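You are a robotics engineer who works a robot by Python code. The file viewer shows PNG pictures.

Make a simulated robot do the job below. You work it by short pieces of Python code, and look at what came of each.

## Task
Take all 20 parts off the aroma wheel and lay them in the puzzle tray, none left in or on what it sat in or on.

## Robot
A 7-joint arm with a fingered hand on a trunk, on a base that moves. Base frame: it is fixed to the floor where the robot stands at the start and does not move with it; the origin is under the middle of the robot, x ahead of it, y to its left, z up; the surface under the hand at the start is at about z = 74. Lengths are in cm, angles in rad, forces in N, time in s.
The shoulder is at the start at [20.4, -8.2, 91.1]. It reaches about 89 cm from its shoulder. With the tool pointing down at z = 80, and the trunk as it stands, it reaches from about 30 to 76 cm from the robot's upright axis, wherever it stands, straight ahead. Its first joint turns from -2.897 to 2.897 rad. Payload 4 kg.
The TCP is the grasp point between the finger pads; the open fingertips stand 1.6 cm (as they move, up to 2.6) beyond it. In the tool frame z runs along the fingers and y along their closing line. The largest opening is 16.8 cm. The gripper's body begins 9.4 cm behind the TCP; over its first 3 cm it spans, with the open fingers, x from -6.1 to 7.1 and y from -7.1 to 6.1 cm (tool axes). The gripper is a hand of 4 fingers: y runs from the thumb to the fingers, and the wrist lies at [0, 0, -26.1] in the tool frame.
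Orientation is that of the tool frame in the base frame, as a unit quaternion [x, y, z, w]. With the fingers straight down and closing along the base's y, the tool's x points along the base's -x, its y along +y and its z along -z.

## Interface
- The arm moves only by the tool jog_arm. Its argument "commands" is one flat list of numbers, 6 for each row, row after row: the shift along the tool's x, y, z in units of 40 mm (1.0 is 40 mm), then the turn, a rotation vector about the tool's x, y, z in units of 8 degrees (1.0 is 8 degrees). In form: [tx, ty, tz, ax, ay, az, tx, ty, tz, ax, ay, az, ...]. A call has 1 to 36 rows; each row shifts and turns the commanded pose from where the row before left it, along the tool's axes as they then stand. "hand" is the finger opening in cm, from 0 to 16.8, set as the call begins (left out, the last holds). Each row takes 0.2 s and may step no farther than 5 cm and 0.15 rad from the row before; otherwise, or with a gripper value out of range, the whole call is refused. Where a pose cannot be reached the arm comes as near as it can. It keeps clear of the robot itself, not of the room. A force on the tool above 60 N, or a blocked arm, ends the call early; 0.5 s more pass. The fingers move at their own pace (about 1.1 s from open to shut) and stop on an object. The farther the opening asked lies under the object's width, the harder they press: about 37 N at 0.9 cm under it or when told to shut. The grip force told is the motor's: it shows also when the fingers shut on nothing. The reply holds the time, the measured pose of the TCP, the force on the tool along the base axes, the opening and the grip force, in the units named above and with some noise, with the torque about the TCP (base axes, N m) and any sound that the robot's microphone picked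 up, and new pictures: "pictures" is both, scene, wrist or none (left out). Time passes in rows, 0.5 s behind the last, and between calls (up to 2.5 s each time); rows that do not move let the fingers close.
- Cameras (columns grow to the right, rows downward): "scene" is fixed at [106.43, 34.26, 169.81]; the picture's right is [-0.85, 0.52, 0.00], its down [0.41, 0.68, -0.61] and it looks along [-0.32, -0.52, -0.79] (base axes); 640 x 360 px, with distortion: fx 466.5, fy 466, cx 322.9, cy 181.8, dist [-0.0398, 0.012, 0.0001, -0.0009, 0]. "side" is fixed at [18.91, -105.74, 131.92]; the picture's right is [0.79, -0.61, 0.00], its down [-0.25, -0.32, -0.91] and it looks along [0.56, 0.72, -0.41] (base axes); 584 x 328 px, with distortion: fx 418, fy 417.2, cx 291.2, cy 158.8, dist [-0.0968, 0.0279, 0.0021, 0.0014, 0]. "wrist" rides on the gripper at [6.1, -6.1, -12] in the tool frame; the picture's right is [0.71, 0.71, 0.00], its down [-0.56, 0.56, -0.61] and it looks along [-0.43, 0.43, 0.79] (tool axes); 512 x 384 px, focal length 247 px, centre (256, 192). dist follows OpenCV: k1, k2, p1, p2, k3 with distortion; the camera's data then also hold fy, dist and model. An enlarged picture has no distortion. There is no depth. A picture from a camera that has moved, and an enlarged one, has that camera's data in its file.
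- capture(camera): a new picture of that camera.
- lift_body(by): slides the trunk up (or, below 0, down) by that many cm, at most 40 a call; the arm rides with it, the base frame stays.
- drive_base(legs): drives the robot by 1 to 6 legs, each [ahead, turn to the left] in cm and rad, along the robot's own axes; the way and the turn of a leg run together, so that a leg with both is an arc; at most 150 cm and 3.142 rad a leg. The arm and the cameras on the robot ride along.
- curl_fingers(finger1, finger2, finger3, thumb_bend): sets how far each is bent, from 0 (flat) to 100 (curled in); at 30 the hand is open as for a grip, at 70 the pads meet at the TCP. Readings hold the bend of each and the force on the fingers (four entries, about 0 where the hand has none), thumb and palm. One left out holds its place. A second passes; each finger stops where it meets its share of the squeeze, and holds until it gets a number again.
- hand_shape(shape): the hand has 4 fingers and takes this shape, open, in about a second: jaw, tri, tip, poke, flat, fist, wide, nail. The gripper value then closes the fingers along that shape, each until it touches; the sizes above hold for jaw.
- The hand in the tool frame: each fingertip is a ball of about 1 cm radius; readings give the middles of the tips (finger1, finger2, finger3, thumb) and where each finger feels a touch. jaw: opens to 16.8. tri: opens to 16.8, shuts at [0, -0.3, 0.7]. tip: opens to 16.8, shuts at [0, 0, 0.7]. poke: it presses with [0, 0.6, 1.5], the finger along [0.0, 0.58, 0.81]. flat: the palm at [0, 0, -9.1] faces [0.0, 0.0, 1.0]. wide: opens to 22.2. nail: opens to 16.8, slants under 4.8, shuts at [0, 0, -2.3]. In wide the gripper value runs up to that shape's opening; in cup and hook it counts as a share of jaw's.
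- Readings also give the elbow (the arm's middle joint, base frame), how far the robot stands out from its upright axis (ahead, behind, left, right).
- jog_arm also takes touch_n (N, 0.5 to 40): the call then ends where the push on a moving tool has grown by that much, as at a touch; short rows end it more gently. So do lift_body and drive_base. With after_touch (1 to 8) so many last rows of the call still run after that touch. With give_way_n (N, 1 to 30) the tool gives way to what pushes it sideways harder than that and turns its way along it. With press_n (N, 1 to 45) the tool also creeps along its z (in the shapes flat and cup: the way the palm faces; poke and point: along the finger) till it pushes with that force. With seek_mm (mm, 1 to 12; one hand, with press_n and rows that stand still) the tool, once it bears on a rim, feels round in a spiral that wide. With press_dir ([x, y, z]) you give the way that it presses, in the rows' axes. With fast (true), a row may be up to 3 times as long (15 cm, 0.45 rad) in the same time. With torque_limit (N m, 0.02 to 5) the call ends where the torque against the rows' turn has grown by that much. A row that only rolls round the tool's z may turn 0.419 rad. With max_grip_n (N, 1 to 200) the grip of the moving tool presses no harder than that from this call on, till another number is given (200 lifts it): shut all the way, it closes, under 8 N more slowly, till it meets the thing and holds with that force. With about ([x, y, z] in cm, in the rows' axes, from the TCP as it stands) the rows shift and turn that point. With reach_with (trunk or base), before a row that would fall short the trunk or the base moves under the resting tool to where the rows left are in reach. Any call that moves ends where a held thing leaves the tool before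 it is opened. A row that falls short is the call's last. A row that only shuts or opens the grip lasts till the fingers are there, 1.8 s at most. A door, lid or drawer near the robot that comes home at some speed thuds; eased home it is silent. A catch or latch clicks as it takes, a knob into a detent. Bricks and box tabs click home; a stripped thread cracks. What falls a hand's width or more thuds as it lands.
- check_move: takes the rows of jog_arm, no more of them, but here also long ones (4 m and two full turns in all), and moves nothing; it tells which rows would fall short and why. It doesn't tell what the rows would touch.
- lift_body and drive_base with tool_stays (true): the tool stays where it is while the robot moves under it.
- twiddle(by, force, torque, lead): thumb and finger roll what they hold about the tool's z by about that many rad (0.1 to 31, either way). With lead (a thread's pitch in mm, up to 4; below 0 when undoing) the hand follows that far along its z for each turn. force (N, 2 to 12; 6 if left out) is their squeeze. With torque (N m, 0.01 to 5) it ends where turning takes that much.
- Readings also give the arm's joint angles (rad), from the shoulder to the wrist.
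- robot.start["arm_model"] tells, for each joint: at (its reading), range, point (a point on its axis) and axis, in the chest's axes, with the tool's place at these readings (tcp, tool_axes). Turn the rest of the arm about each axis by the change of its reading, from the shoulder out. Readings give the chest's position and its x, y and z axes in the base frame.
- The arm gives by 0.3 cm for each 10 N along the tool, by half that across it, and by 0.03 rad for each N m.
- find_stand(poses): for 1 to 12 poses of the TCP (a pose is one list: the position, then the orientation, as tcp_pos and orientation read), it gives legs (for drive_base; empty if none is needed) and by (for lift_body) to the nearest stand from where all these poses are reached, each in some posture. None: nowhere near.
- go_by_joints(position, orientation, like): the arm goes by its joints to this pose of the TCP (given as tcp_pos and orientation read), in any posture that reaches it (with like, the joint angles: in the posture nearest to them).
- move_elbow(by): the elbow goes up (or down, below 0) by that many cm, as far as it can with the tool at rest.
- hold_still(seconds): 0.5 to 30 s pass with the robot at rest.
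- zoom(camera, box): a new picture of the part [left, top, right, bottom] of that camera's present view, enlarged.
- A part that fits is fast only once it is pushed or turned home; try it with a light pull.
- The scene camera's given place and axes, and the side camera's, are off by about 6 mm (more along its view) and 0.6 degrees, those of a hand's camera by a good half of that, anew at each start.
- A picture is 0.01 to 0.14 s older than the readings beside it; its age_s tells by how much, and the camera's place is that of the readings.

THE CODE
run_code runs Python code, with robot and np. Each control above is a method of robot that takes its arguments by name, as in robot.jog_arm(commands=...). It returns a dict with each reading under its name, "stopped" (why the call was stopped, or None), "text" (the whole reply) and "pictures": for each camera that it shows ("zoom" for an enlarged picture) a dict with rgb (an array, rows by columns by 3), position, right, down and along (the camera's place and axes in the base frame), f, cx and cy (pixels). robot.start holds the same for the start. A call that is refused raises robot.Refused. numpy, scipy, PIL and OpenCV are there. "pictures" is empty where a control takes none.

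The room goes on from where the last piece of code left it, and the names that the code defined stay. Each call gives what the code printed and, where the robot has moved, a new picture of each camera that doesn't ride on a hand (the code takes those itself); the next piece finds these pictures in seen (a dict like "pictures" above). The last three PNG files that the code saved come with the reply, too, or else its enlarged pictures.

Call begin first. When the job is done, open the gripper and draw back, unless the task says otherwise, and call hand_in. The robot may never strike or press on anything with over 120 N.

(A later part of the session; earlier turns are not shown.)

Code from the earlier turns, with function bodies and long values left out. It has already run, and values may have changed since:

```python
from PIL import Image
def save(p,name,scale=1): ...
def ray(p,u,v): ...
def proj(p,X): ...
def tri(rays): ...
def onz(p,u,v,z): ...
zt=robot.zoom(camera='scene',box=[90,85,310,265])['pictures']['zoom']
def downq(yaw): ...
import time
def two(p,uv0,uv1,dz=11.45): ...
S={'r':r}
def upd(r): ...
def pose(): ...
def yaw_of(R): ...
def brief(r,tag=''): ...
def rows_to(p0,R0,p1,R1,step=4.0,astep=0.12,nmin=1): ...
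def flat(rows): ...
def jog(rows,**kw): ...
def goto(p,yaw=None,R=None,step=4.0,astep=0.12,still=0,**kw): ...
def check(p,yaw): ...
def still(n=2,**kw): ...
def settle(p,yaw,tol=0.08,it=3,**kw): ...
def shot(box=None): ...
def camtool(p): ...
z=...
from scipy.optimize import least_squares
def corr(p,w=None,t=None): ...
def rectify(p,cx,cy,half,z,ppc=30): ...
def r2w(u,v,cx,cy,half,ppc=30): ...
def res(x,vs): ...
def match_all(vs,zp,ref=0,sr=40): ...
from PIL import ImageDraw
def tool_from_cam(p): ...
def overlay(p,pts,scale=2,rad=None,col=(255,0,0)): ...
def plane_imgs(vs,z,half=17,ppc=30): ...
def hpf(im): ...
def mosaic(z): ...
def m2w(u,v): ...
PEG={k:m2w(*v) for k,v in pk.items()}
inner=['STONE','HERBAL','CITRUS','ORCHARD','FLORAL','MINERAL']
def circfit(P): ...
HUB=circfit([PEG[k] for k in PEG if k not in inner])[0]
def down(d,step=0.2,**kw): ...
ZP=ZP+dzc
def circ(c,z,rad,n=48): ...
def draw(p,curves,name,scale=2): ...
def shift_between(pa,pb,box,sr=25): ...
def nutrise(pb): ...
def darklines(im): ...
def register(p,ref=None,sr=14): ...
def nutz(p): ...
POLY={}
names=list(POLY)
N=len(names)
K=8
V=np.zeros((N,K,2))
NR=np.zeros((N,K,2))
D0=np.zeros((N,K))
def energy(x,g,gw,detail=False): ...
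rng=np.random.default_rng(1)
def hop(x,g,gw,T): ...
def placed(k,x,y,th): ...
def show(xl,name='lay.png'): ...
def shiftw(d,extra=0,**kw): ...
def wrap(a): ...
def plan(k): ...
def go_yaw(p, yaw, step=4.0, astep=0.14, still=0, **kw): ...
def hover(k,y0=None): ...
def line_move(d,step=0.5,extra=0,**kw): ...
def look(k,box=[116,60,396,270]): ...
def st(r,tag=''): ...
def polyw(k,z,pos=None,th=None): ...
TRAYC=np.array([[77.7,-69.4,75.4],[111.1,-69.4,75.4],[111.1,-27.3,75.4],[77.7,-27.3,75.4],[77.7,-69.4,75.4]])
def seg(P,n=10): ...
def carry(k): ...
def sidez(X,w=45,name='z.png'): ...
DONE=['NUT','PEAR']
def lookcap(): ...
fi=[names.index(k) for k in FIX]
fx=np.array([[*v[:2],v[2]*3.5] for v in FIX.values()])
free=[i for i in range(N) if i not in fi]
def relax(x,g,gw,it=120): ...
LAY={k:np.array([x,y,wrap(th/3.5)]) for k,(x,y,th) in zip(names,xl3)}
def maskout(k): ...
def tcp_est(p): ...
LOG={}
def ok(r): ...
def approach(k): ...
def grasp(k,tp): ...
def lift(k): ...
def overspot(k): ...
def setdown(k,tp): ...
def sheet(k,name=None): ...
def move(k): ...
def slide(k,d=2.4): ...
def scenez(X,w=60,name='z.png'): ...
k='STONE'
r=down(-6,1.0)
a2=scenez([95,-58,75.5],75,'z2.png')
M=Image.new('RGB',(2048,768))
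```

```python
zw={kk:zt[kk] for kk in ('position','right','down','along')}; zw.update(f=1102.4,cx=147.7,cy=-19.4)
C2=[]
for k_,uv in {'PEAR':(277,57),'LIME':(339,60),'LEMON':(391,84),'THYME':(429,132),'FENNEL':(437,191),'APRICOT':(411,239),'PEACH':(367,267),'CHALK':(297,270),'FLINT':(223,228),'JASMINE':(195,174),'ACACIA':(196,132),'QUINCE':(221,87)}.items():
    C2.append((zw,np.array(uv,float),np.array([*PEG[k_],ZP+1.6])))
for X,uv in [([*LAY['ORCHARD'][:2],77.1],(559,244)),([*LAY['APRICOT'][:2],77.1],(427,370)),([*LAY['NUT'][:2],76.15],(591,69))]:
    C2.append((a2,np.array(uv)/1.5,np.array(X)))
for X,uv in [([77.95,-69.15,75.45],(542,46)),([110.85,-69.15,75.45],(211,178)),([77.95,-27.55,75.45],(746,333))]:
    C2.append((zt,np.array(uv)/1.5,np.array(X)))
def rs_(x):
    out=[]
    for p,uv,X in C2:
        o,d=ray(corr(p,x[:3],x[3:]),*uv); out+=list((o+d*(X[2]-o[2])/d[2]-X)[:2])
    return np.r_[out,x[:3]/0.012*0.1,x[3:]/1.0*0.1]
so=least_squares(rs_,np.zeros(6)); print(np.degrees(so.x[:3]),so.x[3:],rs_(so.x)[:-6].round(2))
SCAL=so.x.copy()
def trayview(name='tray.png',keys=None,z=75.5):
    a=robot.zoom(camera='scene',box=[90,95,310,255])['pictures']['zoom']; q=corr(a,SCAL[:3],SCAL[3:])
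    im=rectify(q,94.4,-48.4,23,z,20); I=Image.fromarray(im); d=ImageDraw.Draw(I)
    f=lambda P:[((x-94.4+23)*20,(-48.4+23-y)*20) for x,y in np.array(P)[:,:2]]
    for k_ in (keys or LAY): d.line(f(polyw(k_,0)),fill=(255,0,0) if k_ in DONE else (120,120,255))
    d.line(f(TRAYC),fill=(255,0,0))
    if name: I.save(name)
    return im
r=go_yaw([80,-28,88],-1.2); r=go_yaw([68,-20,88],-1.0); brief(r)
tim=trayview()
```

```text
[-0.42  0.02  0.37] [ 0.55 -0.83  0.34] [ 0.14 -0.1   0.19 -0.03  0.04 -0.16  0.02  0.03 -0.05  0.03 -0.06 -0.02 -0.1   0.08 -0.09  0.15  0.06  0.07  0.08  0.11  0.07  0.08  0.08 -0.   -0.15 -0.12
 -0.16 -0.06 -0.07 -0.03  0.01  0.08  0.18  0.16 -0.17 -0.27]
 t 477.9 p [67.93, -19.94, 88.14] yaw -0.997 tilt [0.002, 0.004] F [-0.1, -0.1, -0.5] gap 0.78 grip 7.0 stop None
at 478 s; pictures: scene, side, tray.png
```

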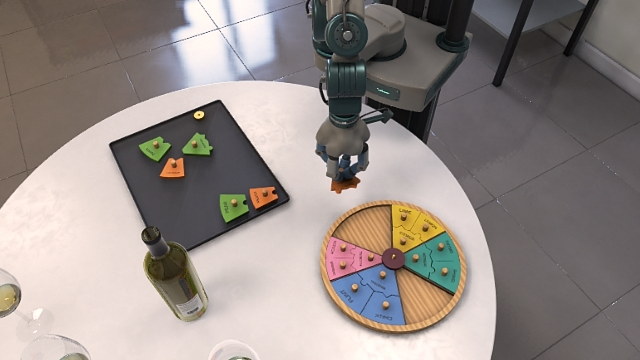

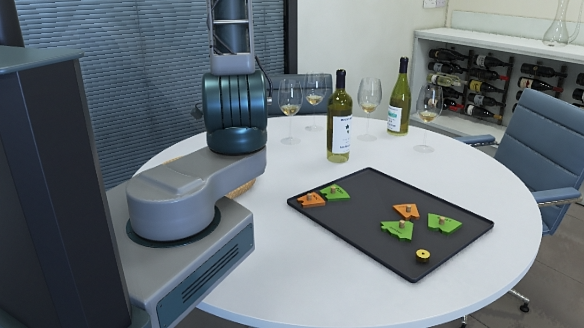

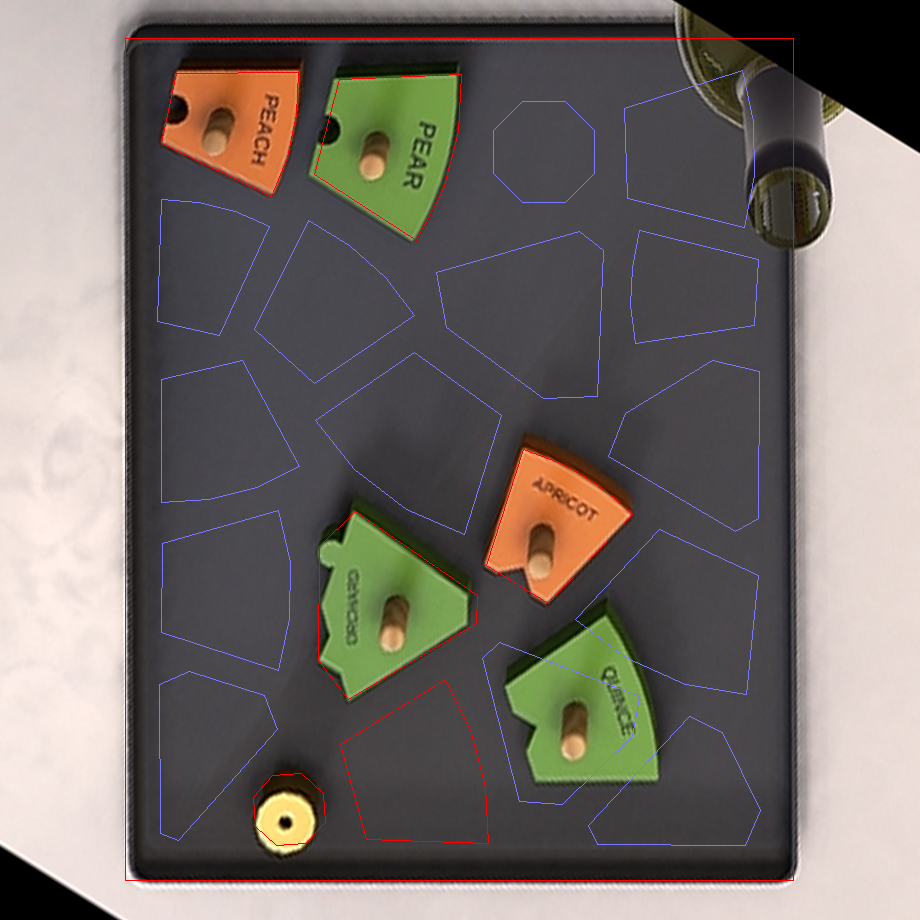

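```python
LAY['QUINCE']=LAY['QUINCE']+[8.33,3.03,0.03]
for k_ in inner:
    P=POLY[k_]+PEG[k_]-HUB; rr=np.linalg.norm(P,axis=1); P[rr<1.5]*=1.7/1.3; POLY[k_]=P+HUB-PEG[k_]
for i,k_ in enumerate(names):
    P=POLY[k_];n=len(P); E=np.roll(P,-1,0)-P; nr=np.c_[E[:,1],-E[:,0]]; nr/=np.linalg.norm(nr,axis=1)[:,None]
    idx=np.arange(K)%n; V[i]=P[idx];NR[i]=nr[idx];D0[i]=(nr*P).sum(1)[idx]
def replan(fixed,T=60,g=1.5,gw=1.1,restarts=3):
    global fi,fx,free
    fi=[names.index(k_) for k_ in fixed]; fx=np.array([[*LAY[k_][:2],LAY[k_][2]*3.5] for k_ in fixed]); free=[i for i in range(N) if i not in fi]
    best=None
    for rs in range(restarts):
        x=np.array([[*LAY[k_][:2],LAY[k_][2]*3.5] for k_ in names])
        if rs: x[free]=x[rng.permutation(free)]
        x,E=relax(x,g,gw); t0=time.time()
        while time.time()-t0<T/restarts:
            y=x.copy();u=rng.random();i,j=rng.choice(free,2,replace=False)
            if u<0.5: y[[i,j],:2]=y[[j,i],:2]; y[i,2]=rng.uniform(0,22);y[j,2]=rng.uniform(0,22)
            elif u<0.75: y[i,2]=rng.uniform(0,22)
            elif u<0.9: y[i]=[rng.uniform(81,107),rng.uniform(-66,-31),rng.uniform(0,22)]
            else: y+=rng.normal(0,0.7,y.shape)
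            y,E2=relax(y,g,gw,60)
            if E2<E*1.02: x,E=y,E2
        x,E=relax(x,g,gw,300); print(E,energy(x,g,gw,True))
        if best is None or E<best[0]: best=(E,x)
    return best[1]
xl4=replan(DONE+['CAP'],T=100); show(xl4)
```

```text
4.124874178157301 (np.float64(4.124874178157301), np.float64(-0.06248765763467645), np.float64(0.619487128835857), np.float64(68.38342844027171))
5.811729218086312 (np.float64(5.811729218086312), np.float64(0.1516811224370116), np.float64(0.32349621019406527), np.float64(68.1118534709329))
6.263310771937509 (np.float64(6.263310771937509), np.float64(0.24542834450426199), np.float64(0.8094747039640389), np.float64(68.47611245927497))
at 478 s; pictures: lay.png
```

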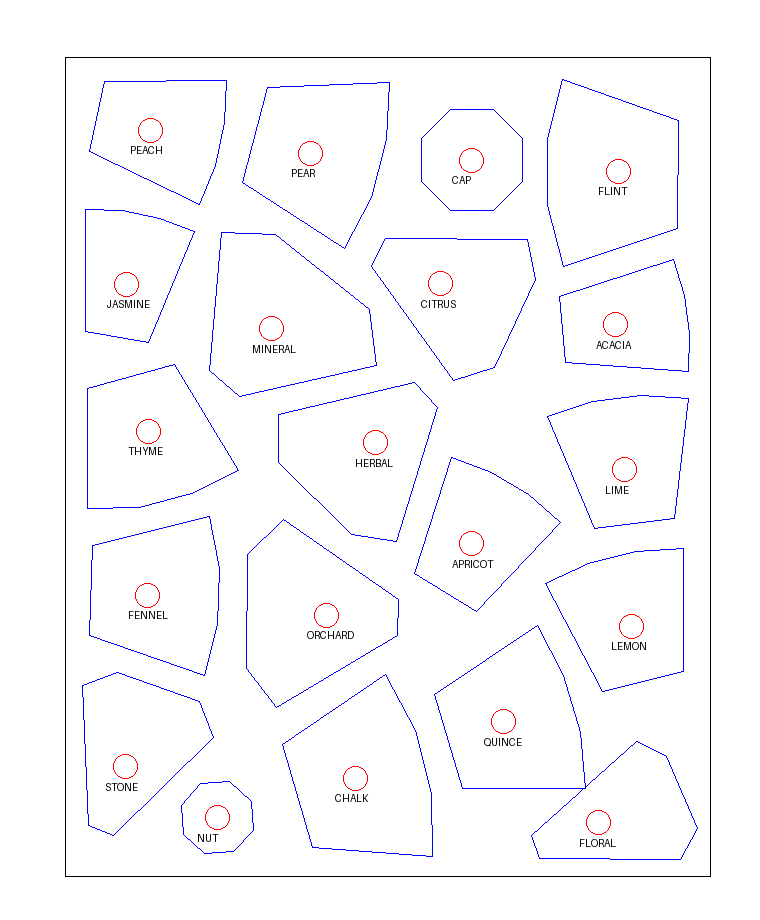

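```python
QNOW=LAY['QUINCE'].copy(); LAY['QUINCE']=QNOW-[8.33,3.03,0.03]
i=names.index('STONE'); j=names.index('FLORAL')
LAY['FLORAL']=np.array([*xl4[j,:2],xl4[j,2]/3.5]); LAY['STONE']=np.array([*xl4[i,:2],xl4[i,2]/3.5])
x=np.array([[*LAY[k_][:2],LAY[k_][2]*3.5] for k_ in names])
fixed=DONE+['CAP']; fi=[names.index(k_) for k_ in fixed]; fx=x[fi].copy(); free=[i for i in range(N) if i not in fi]
xl5,E=relax(x,1.6,1.2,400); print(E,energy(xl5,1.6,1.2,True)); show(xl5)
LAY={k_:np.array([x_,y_,wrap(th/3.5)]) for k_,(x_,y_,th) in zip(names,xl5)}
print(LAY['STONE'],plan('STONE'))
```

```text
0.8695306130811425 (np.float64(0.8695306130811425), np.float64(1.2522998248456219), np.float64(0.8980848617961925), np.float64(67.91822821889102))
[ 81.33 -63.24  -0.35] (np.float64(-0.8046210919118), np.float64(-1.1564986136826962))
at 478 s; pictures: lay.png
```

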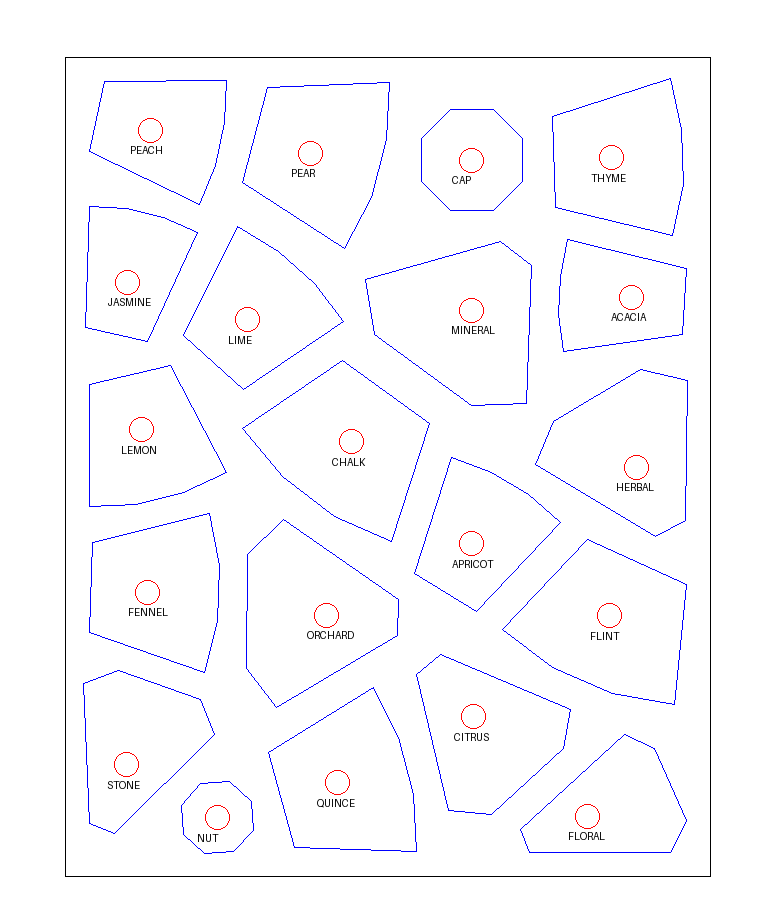

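```python
k='STONE'; LOG[k]=[]
tp=overspot(k); LOG[k][0].save('w.png'); sidez(tp+[0,0,-2],50);
```

```text
over spot err [0.19 0.21] z 78.82 yaw err -0.002 q7 -0.63
at 484 s; pictures: scene, side, w.png, z.png
```

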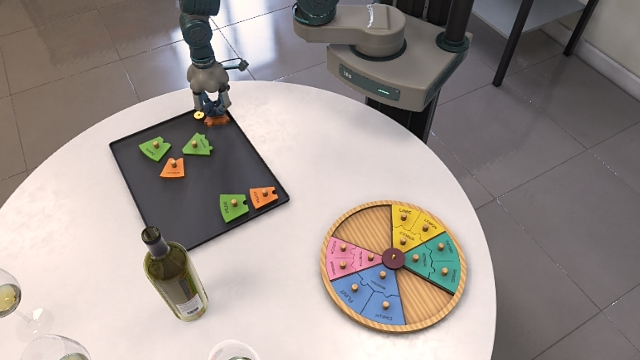

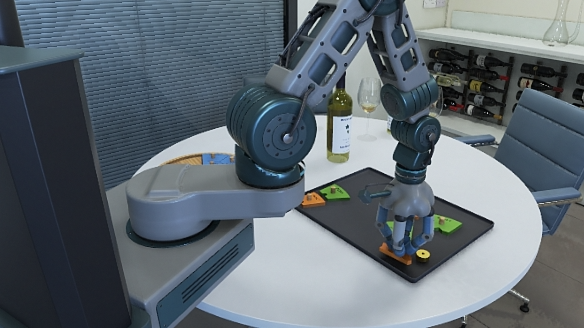

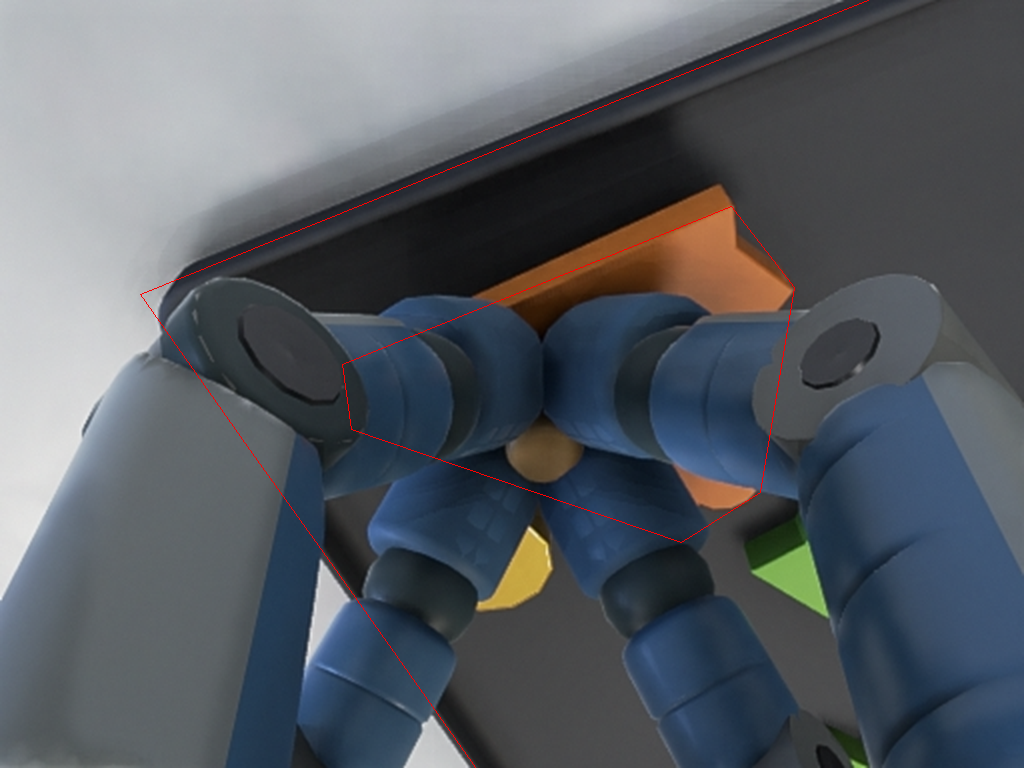

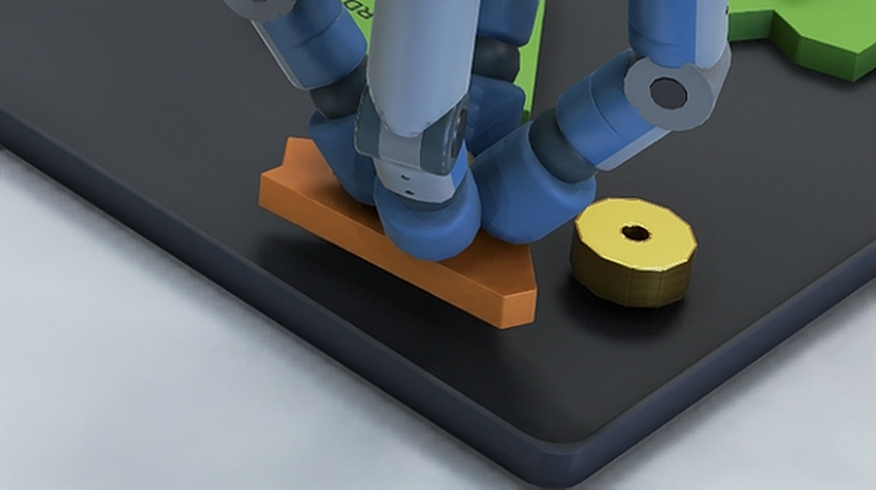

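```python
setdown(k,tp); LOG[k][-1].save('w0.png')
yq=-2.08+QNOW[2]
ok(go_yaw([*QNOW[:2],84],yq,hand=2.6)); ok(go_yaw([*QNOW[:2],79.3],yq,step=2,still=2))
p=shot([116,60,396,270]); tp,tR=tool_from_cam(p); print(tp,S['r']['tcp_pos'],QNOW)
draw(p,[polyw('QUINCE',75.5,QNOW[:2],QNOW[2]),circ(QNOW,75.5,0.62),circ(QNOW,77.1,0.6)],'w.png')
```

```text
down z [81.34, -63.3, 77.11] F [-0.2, -0.7, 0.2] True
[100.41 -61.31  79.18] [100.41, -61.2, 79.25] [100.18 -61.1    1.59]
at 493 s; pictures: scene, side, w0.png, w.png
```

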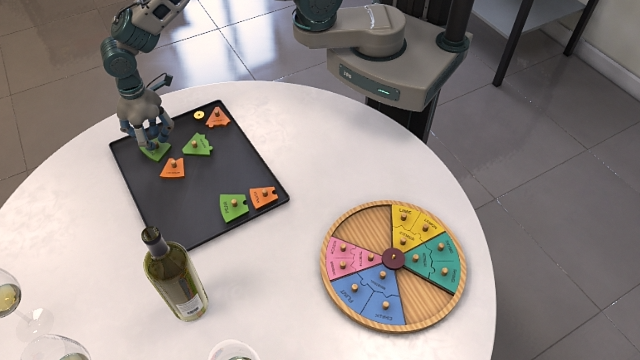

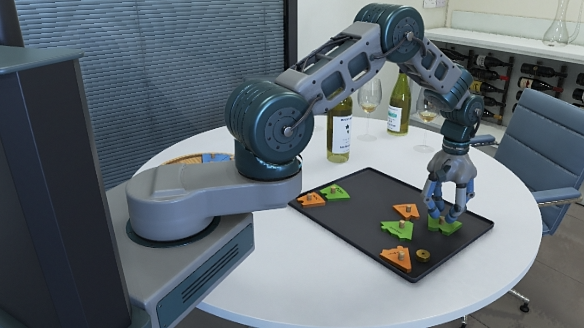

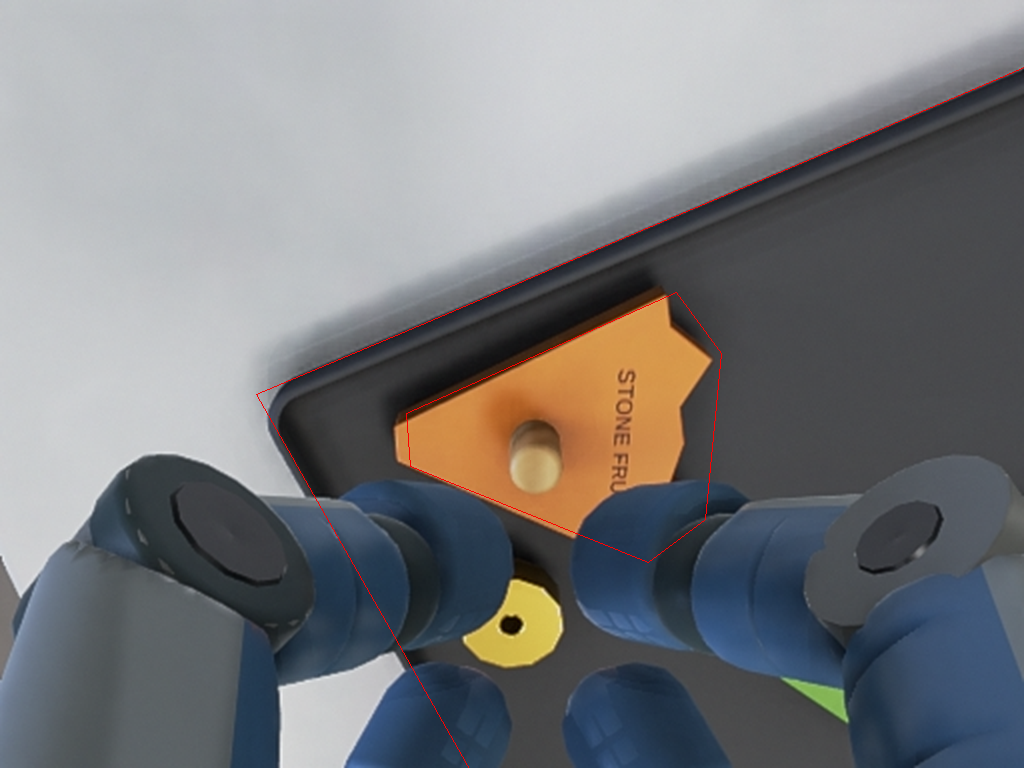

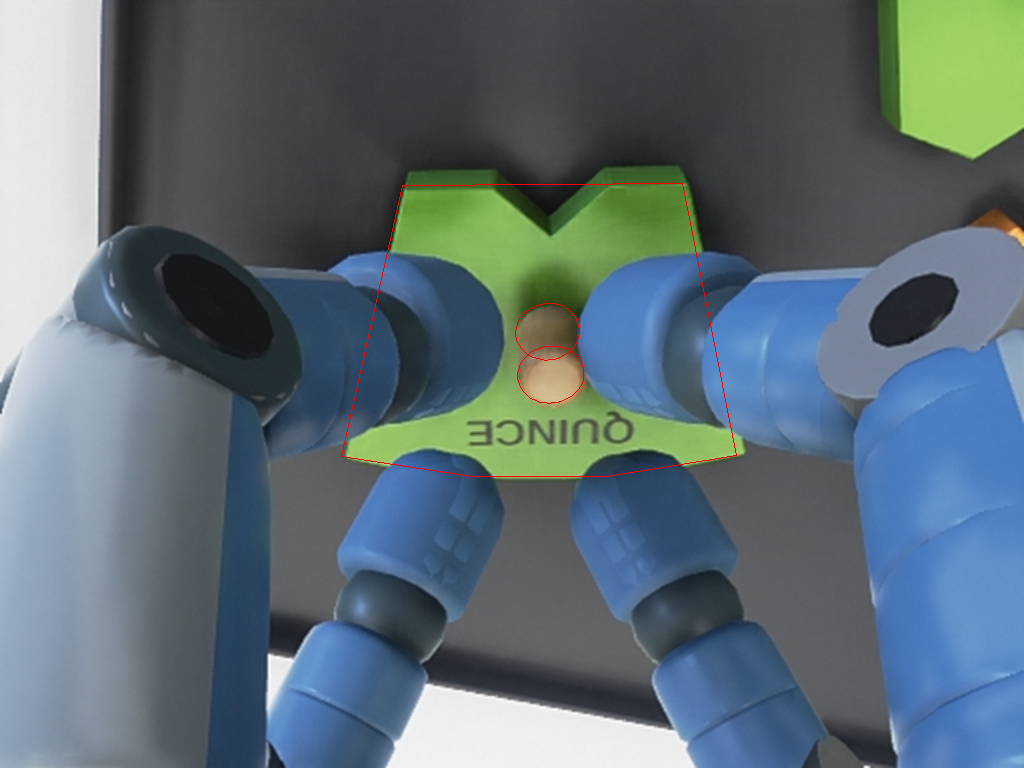

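```python
k='QUINCE'; LOG[k]=[]
ok(line_move([*(QNOW[:2]-tp[:2])*0.9,78.0-79.2],step=0.4,extra=1))
r=down(S['r']['tcp_pos'][2]-77.3,0.25,touch_n=3); brief(r)
r=still(1,hand=0,max_grip_n=7); r=still(3); st(r); assert 0.5<r['finger_gap']<1.3
r=down(-1.5,0.3,touch_n=5); assert not r['stopped']; ok(down(-2.5,1.25))
y1=yq-0.04; t=LAY[k]
ok(go_yaw([*t[:2],81.3],y1,step=2)); r=ok(go_yaw([*t[:2],79.0],y1,step=1.2,still=2))
p=shot([116,60,396,270]); tp,tR=tool_from_cam(p); tp=(tp+np.array(r['tcp_pos']))/2; print(tp,t)
LOG[k].append(draw(p,[polyw(k,tp[2]-1.8,tp[:2]),seg(TRAYC)],None))
DONE.remove(k); setdown(k,tp); sheet(k)
ok(go_yaw([80,-28,88],-0.2)); r=ok(go_yaw([*HUB,86],-0.06)); brief(r)
tim=trayview()
```

```text
t 495.0 p [100.44, -61.08, 77.41] yaw -0.493 tilt [0.004, -0.001] F [0.4, -0.7, -0.5] gap 2.64 grip 0.0 stop None
 [100.41, -61.06, 77.38] F [0.03, 0.1, -0.34] ff [6.5, 6.1, 7.0, 0.1, 5.5, 0.0] gap 1.06 tips [[1.55, 0.02, 0.64], [0.06, 1.33, 0.62], [-1.17, 0.01, 0.75], [-0.01, -1.37, 0.56]] stop None
[ 91.58 -64.39  78.76] [ 91.85 -64.13   1.56]
  down z [91.86, -64.09, 77.23] F [-0.2, -0.3, 0.6] True
 t 513.1 p [66.2, -0.2, 86.23] yaw -0.066 tilt [-0.004, -0.002] F [0.7, -0.1, 0.4] gap 2.27 grip 0.1 stop None
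at 513 s; pictures: scene, side, QUINCE.png, tray.png
```

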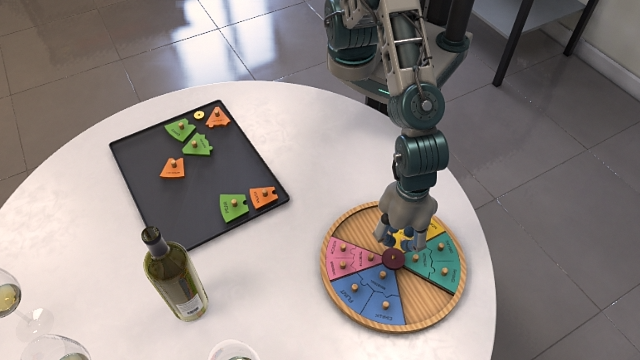

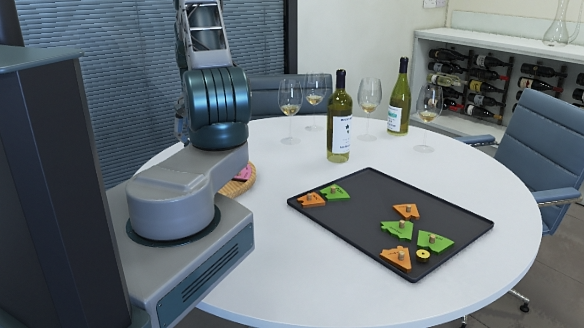

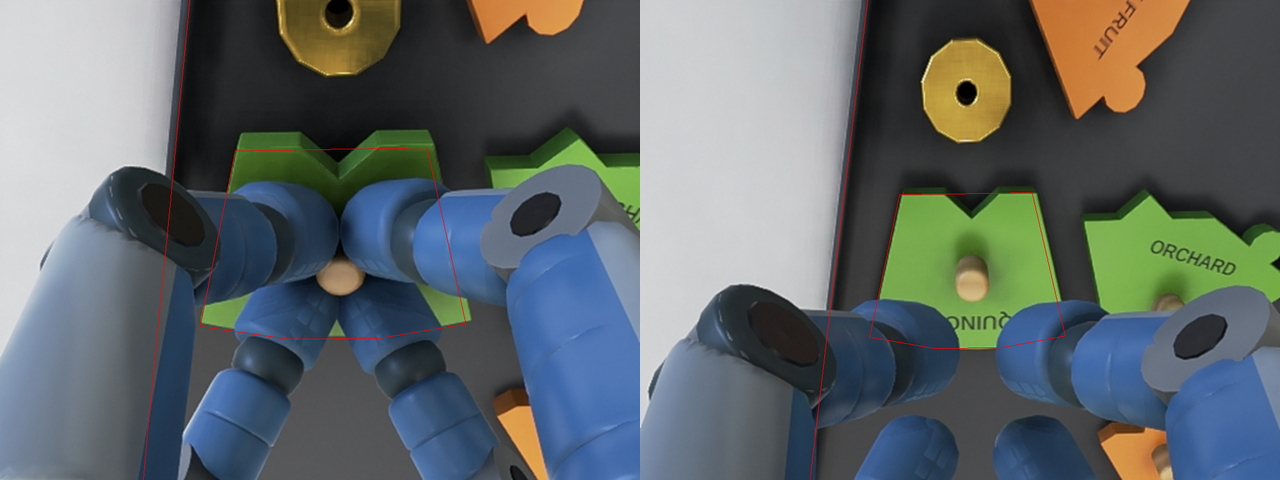

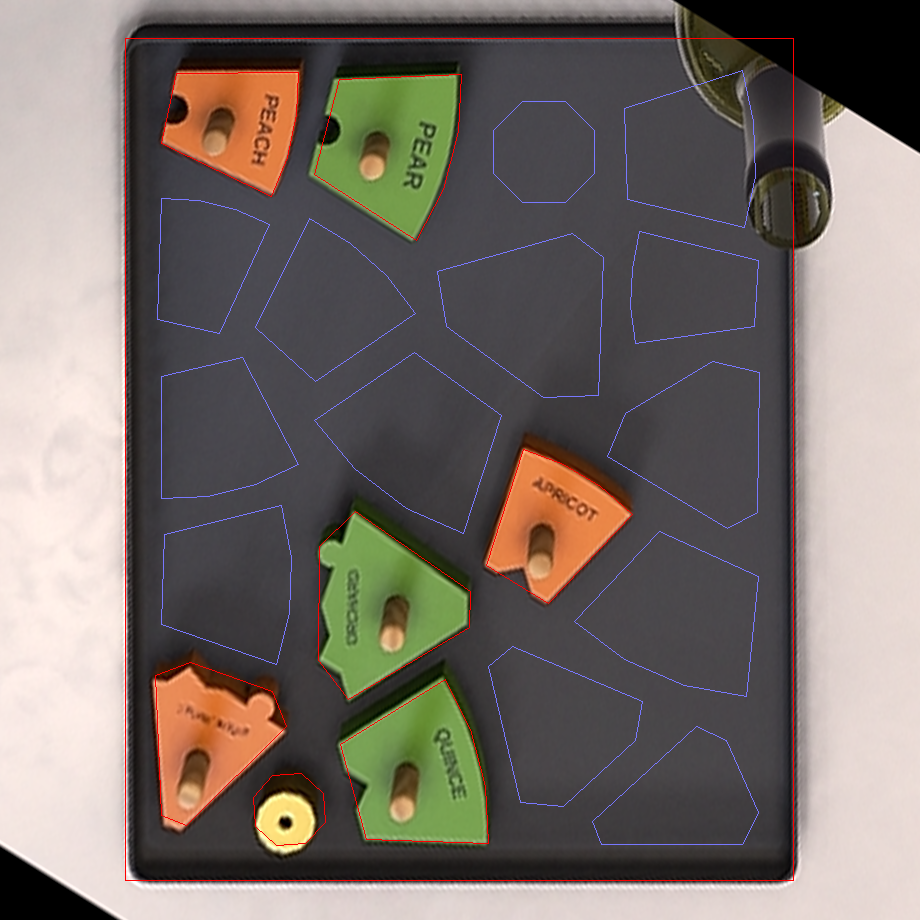

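```python
r=upd(robot.hand_shape(shape='tip')); r=still(1,hand=5.8,max_grip_n=6); print(r['bend'],r['fingertips'])
r=upd(robot.curl_fingers(finger1=0,finger3=0)); print(r['bend'],r['fingertips'],r['finger_gap'])
r=ok(go_yaw([*HUB,80.2],-0.08,step=2,still=2)); print(r['bend'],r['fingertips'])
tp,im,s_=lookcap(); print(tp,s_)
r=ok(line_move([*(HUB-tp[:2])*0.8,79.0-tp[2]],step=0.4,extra=2)); tp,im,s_=lookcap(); print(tp,s_); im.save('w.png')
scenez([*HUB,78],80);
```

```text
[5.0, 57.0, 5.0, 56.0] [[12.46, -0.04, -1.29], [-0.02, 3.71, 0.67], [-12.41, 0.02, -1.15], [0.0, -3.63, 0.7]]
[0.0, 56.0, 0.0, 57.0] [[12.6, -0.02, -1.4], [0.06, 3.95, 0.75], [-12.67, 0.01, -1.5], [-0.01, -3.86, 0.68]] 11.83
[0.0, 56.0, 0.0, 57.0] [[12.89, 0.01, -1.85], [0.06, 3.95, 0.75], [-12.95, 0.04, -1.88], [-0.01, -3.86, 0.68]]
[67.15  0.43 80.05] [0.04 0.03 0.  ]
[66.67 -0.01 79.18] [-0.06 -0.04  0.  ]
at 520 s; pictures: scene, side, w.png, z.png
```

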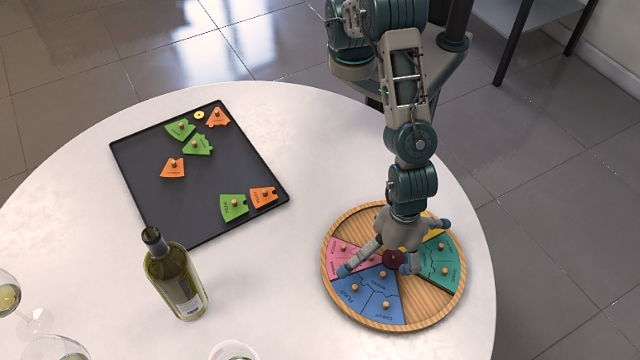

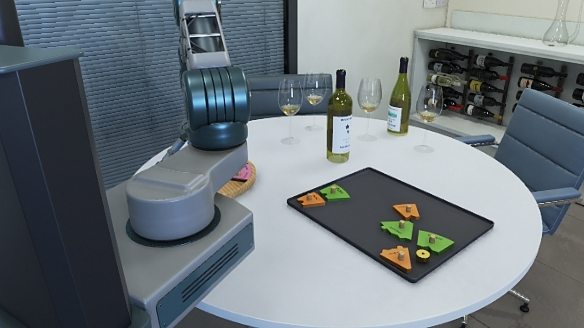

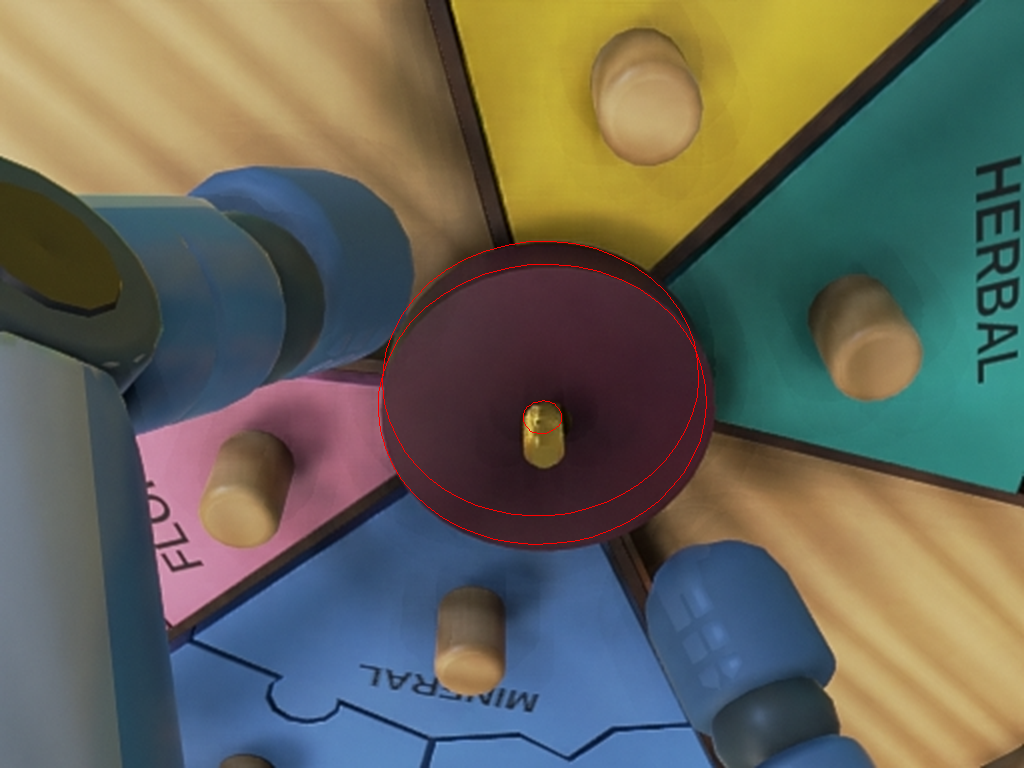

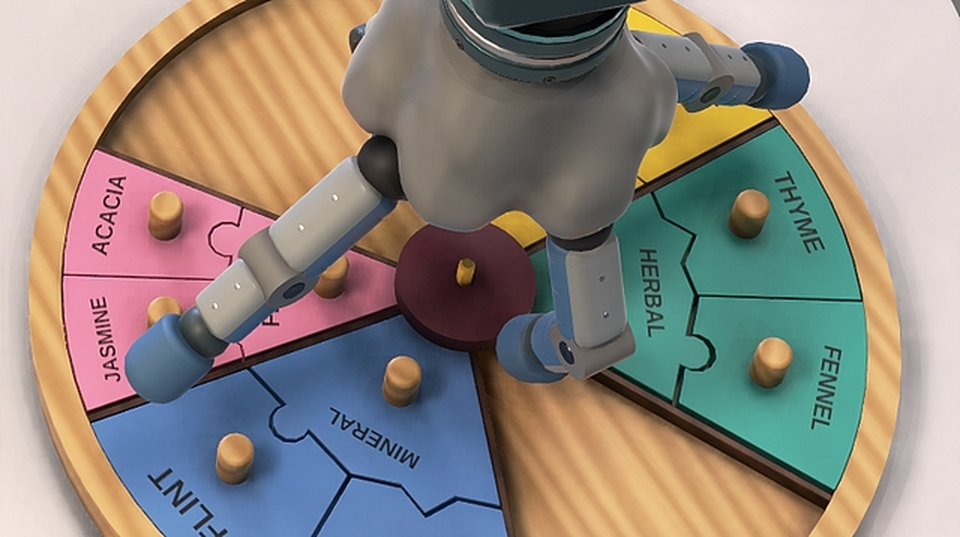

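```python
zz=(tp[2]+S['r']['tcp_pos'][2])/2
r=line_move([*(HUB-tp[:2])*0.7,77.55-zz],step=0.2,touch_n=2.5); brief(r); print(r.get('touch'))
tp,im,s_=lookcap(); print(tp,s_)
r=upd(robot.curl_fingers(finger2=70,thumb_bend=70)); st(r); print(r.get('touch'),r['bend'],r['grip_force'])
r=still(3); st(r); print(r.get('touch'),r['bend'],r['grip_force'])
tp,im,s_=lookcap(); print(tp,s_); im.save('w.png')
```

```text
t 522.3 p [66.9, 0.09, 77.39] yaw -0.082 tilt [-0.002, 0.002] F [0.6, 0.2, 0.3] gap 12.44 grip 0.0 stop None
None
[66.85  0.1  77.36] [ 0.03 -0.01  0.  ]
 [66.95, 0.17, 77.4] F [-0.11, -0.06, 0.22] ff [0.0, 0.6, 0.0, 0.0, 1.8, 0.1] gap 12.35 tips [[13.04, 0.03, -2.03], [0.06, 3.56, 1.01], [-13.07, -0.05, -1.95], [0.02, -3.32, 1.09]] stop None
[None, [0.01, 2.61, 0.99], None, [-0.11, -3.17, 1.82]] [0.0, 58.0, 0.0, 62.0] 1.6
 [66.88, 0.01, 77.67] F [-0.03, -1.39, 4.31] ff [0.0, 1.5, 0.0, 0.0, 6.2, 0.1] gap 12.35 tips [[13.04, 0.03, -2.03], [0.06, 3.49, 1.13], [-13.07, -0.05, -1.95], [-0.03, -3.09, 1.31]] stop None
[None, [0.0, 2.71, 1.19], None, [-0.07, -3.24, 2.1]] [0.0, 57.0, 0.0, 65.0] 4.2
[66.76 -0.07 77.67] [ 0.04 -0.06  0.  ]
at 525 s; pictures: scene, side, w.png
```

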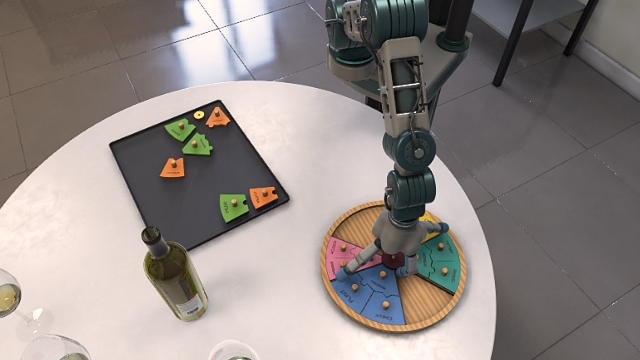

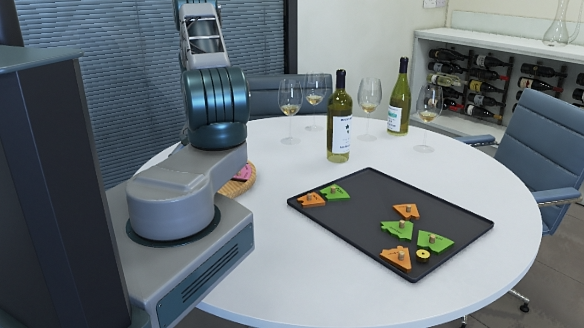

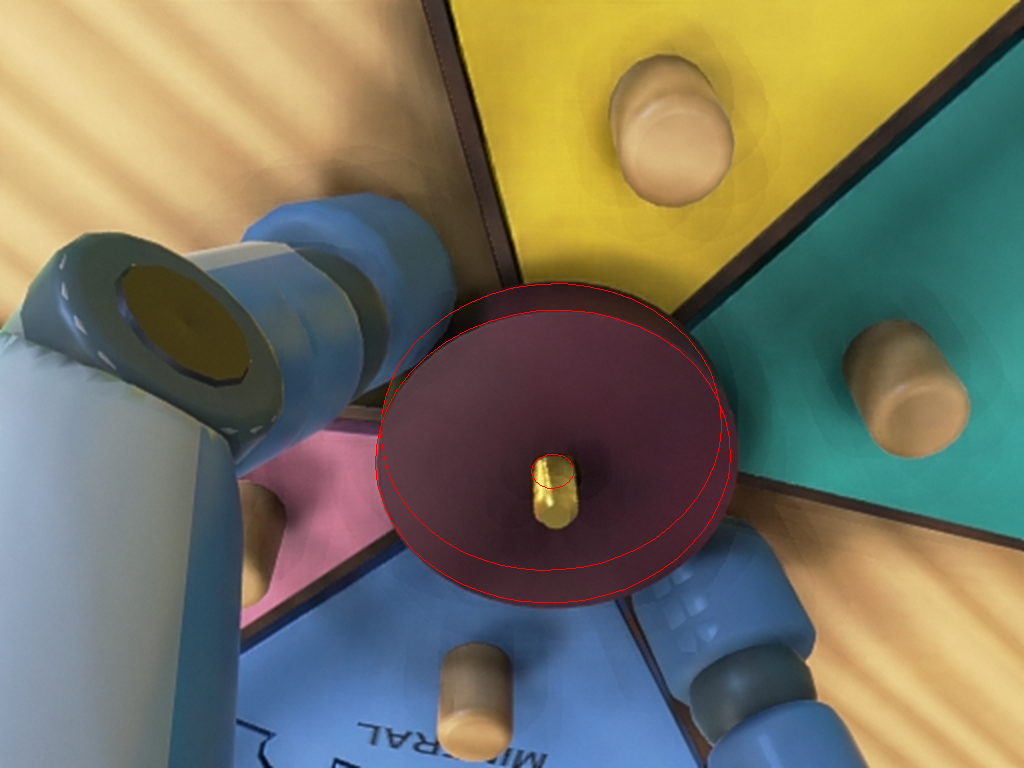

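```python
r=down(-0.55,0.14,touch_n=8); st(r); print(r.get('touch'),r['bend'],r['grip_force'])
r=upd(robot.hold_still(seconds=2)); st(r); print(r.get('touch'),r['bend'],r['grip_force'])
tp,im,s_=lookcap(); print(tp,s_); im.save('w.png'); scenez([*HUB,77],35);
```

```text
[66.85, 0.05, 78.02] F [0.2, -0.5, -0.1] ff [0.0, 1.5, 0.1, 0.0, 2.3, 0.1] gap 12.36 tips [[13.04, 0.03, -2.03], [0.06, 3.49, 1.13], [-13.07, -0.05, -1.95], [-0.04, -3.17, 1.32]] stop None
[None, [-0.02, 2.76, 1.03], None, [0.07, -2.41, 1.27]] [0.0, 57.0, 0.0, 66.0] 1.9
 [66.85, 0.06, 78.03] F [-0.01, -0.74, -0.61] ff [0.1, 1.4, 0.0, 0.0, 2.3, 0.1] gap 12.36 tips [[13.04, 0.03, -2.03], [0.06, 3.49, 1.13], [-13.07, -0.05, -1.95], [-0.04, -3.17, 1.32]] stop None
[None, [-0.03, 2.7, 1.09], None, [0.05, -2.33, 1.35]] [0.0, 57.0, 0.0, 66.0] 1.8
[66.91  0.1  77.86] [0.16 0.2  0.  ]
at 528 s; pictures: scene, side, w.png, z.png
```

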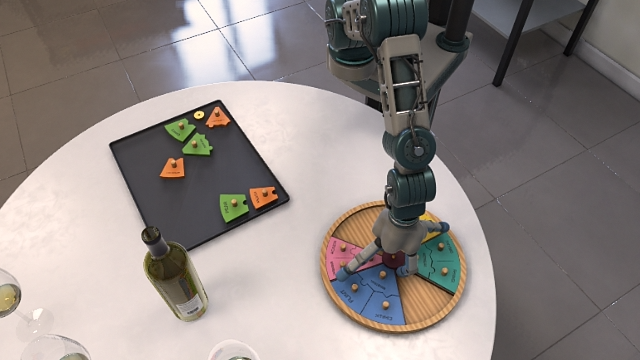

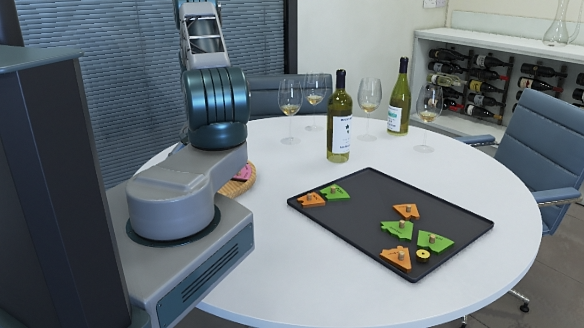

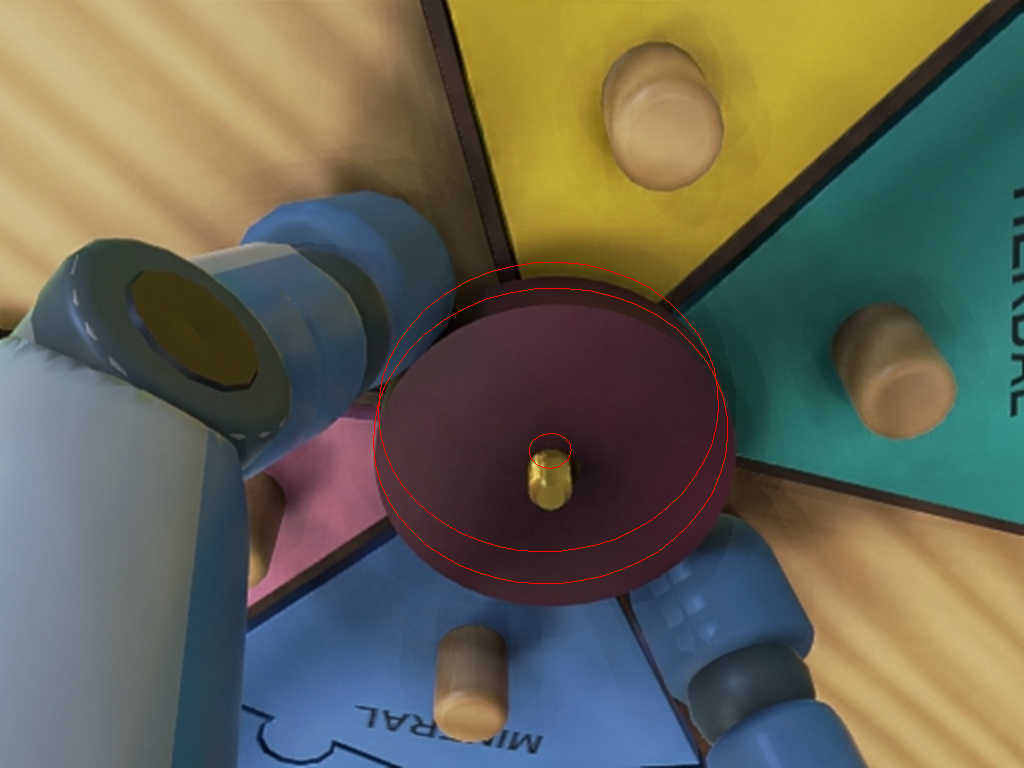

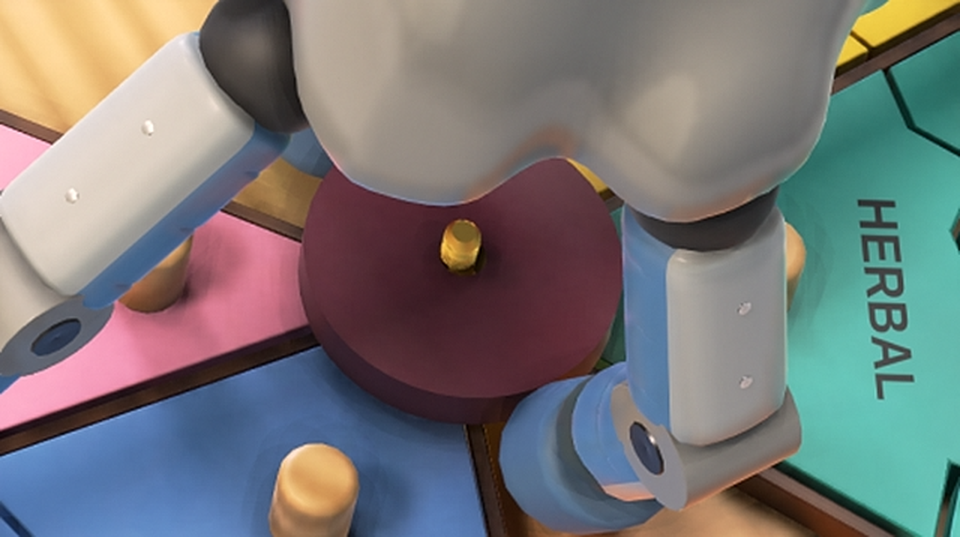

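```python
r=down(0.5,0.125,touch_n=3); st(r)
r=upd(robot.curl_fingers(finger2=52,thumb_bend=56)); r=still(2); st(r); print(r.get('touch'),r['bend'])
tp,im,s_=lookcap(); zz=(tp[2]+r['tcp_pos'][2])/2; print(tp,s_)
r=line_move([0,0.0,78.15-zz],step=0.15,extra=2,max_grip_n=13); st(r)
r=upd(robot.curl_fingers(finger2=70,thumb_bend=70)); r=still(4); st(r); print(r.get('touch'),r['bend'],r['grip_force'])
r=down(-0.5,0.125,touch_n=8); st(r)
r=upd(robot.hold_still(seconds=3)); st(r); print(r.get('touch'),r['bend'],r['grip_force'])
tp,im,s_=lookcap(); print(tp,s_); im.save('w.png'); scenez([*HUB,77],35);
```

```text
[66.89, 0.05, 77.8] F [-0.6, -0.5, 1.1] ff [0.0, 1.7, 0.0, 0.0, 2.7, 0.0] gap 12.35 tips [[13.04, 0.03, -2.03], [0.06, 3.49, 1.13], [-13.07, -0.05, -1.95], [0.01, -3.1, 1.33]] stop stopped in row 4: the force on the tool changed by as much as was asked; the commanded pose now lies on the row's line, as far along as the tool got
 [66.89, 0.07, 77.79] F [-0.01, 0.02, -0.12] ff [0.0, 0.0, 0.0, 0.0, 0.0, 0.0] gap 12.51 tips [[13.04, 0.03, -2.03], [-0.02, 4.51, 0.77], [-13.07, -0.05, -1.95], [0.08, -4.11, 0.84]] stop None
None [0.0, 53.0, 0.0, 56.0]
[66.84  0.01 77.71] [-0.07  0.05  0.  ]
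 [67.0, 0.2, 77.88] F [0.66, -0.17, -0.14] ff [0.1, 0.0, 0.1, 0.1, 0.0, 0.1] gap 12.42 tips [[13.04, 0.03, -2.03], [-0.01, 4.69, 0.59], [-12.66, 0.04, -1.59], [0.03, -3.85, 0.69]] stop None
 [66.89, -0.19, 78.05] F [-0.37, -4.07, 2.03] ff [0.0, 1.5, 0.0, 0.1, 5.6, 0.0] gap 12.29 tips [[13.04, 0.03, -2.03], [0.01, 3.61, 1.2], [-12.66, 0.04, -1.59], [-0.04, -2.89, 1.24]] stop None
[None, [0.1, 2.91, 1.18], None, [0.04, -2.17, 1.32]] [0.0, 56.0, 0.0, 67.0] 3.8
 [66.88, -0.17, 78.27] F [0.5, -2.9, -1.7] ff [0.1, 1.3, 0.1, 0.0, 5.0, 0.0] gap 12.29 tips [[13.04, 0.03, -2.03], [-0.01, 3.73, 1.3], [-12.66, 0.04, -1.59], [-0.02, -2.8, 1.27]] stop None
 [66.88, -0.17, 78.28] F [-0.21, -3.61, -1.45] ff [0.1, 1.3, 0.0, 0.1, 4.9, 0.0] gap 12.29 tips [[13.04, 0.03, -2.03], [-0.01, 3.73, 1.3], [-12.66, 0.04, -1.59], [-0.02, -2.8, 1.27]] stop None
[None, [-0.01, 2.93, 1.3], None, [-0.01, -2.08, 1.39]] [0.0, 56.0, 0.0, 67.0] 3.0
[66.92 -0.14 78.3 ] [0.03 0.16 0.  ]
at 539 s; pictures: scene, side, w.png, z.png
```

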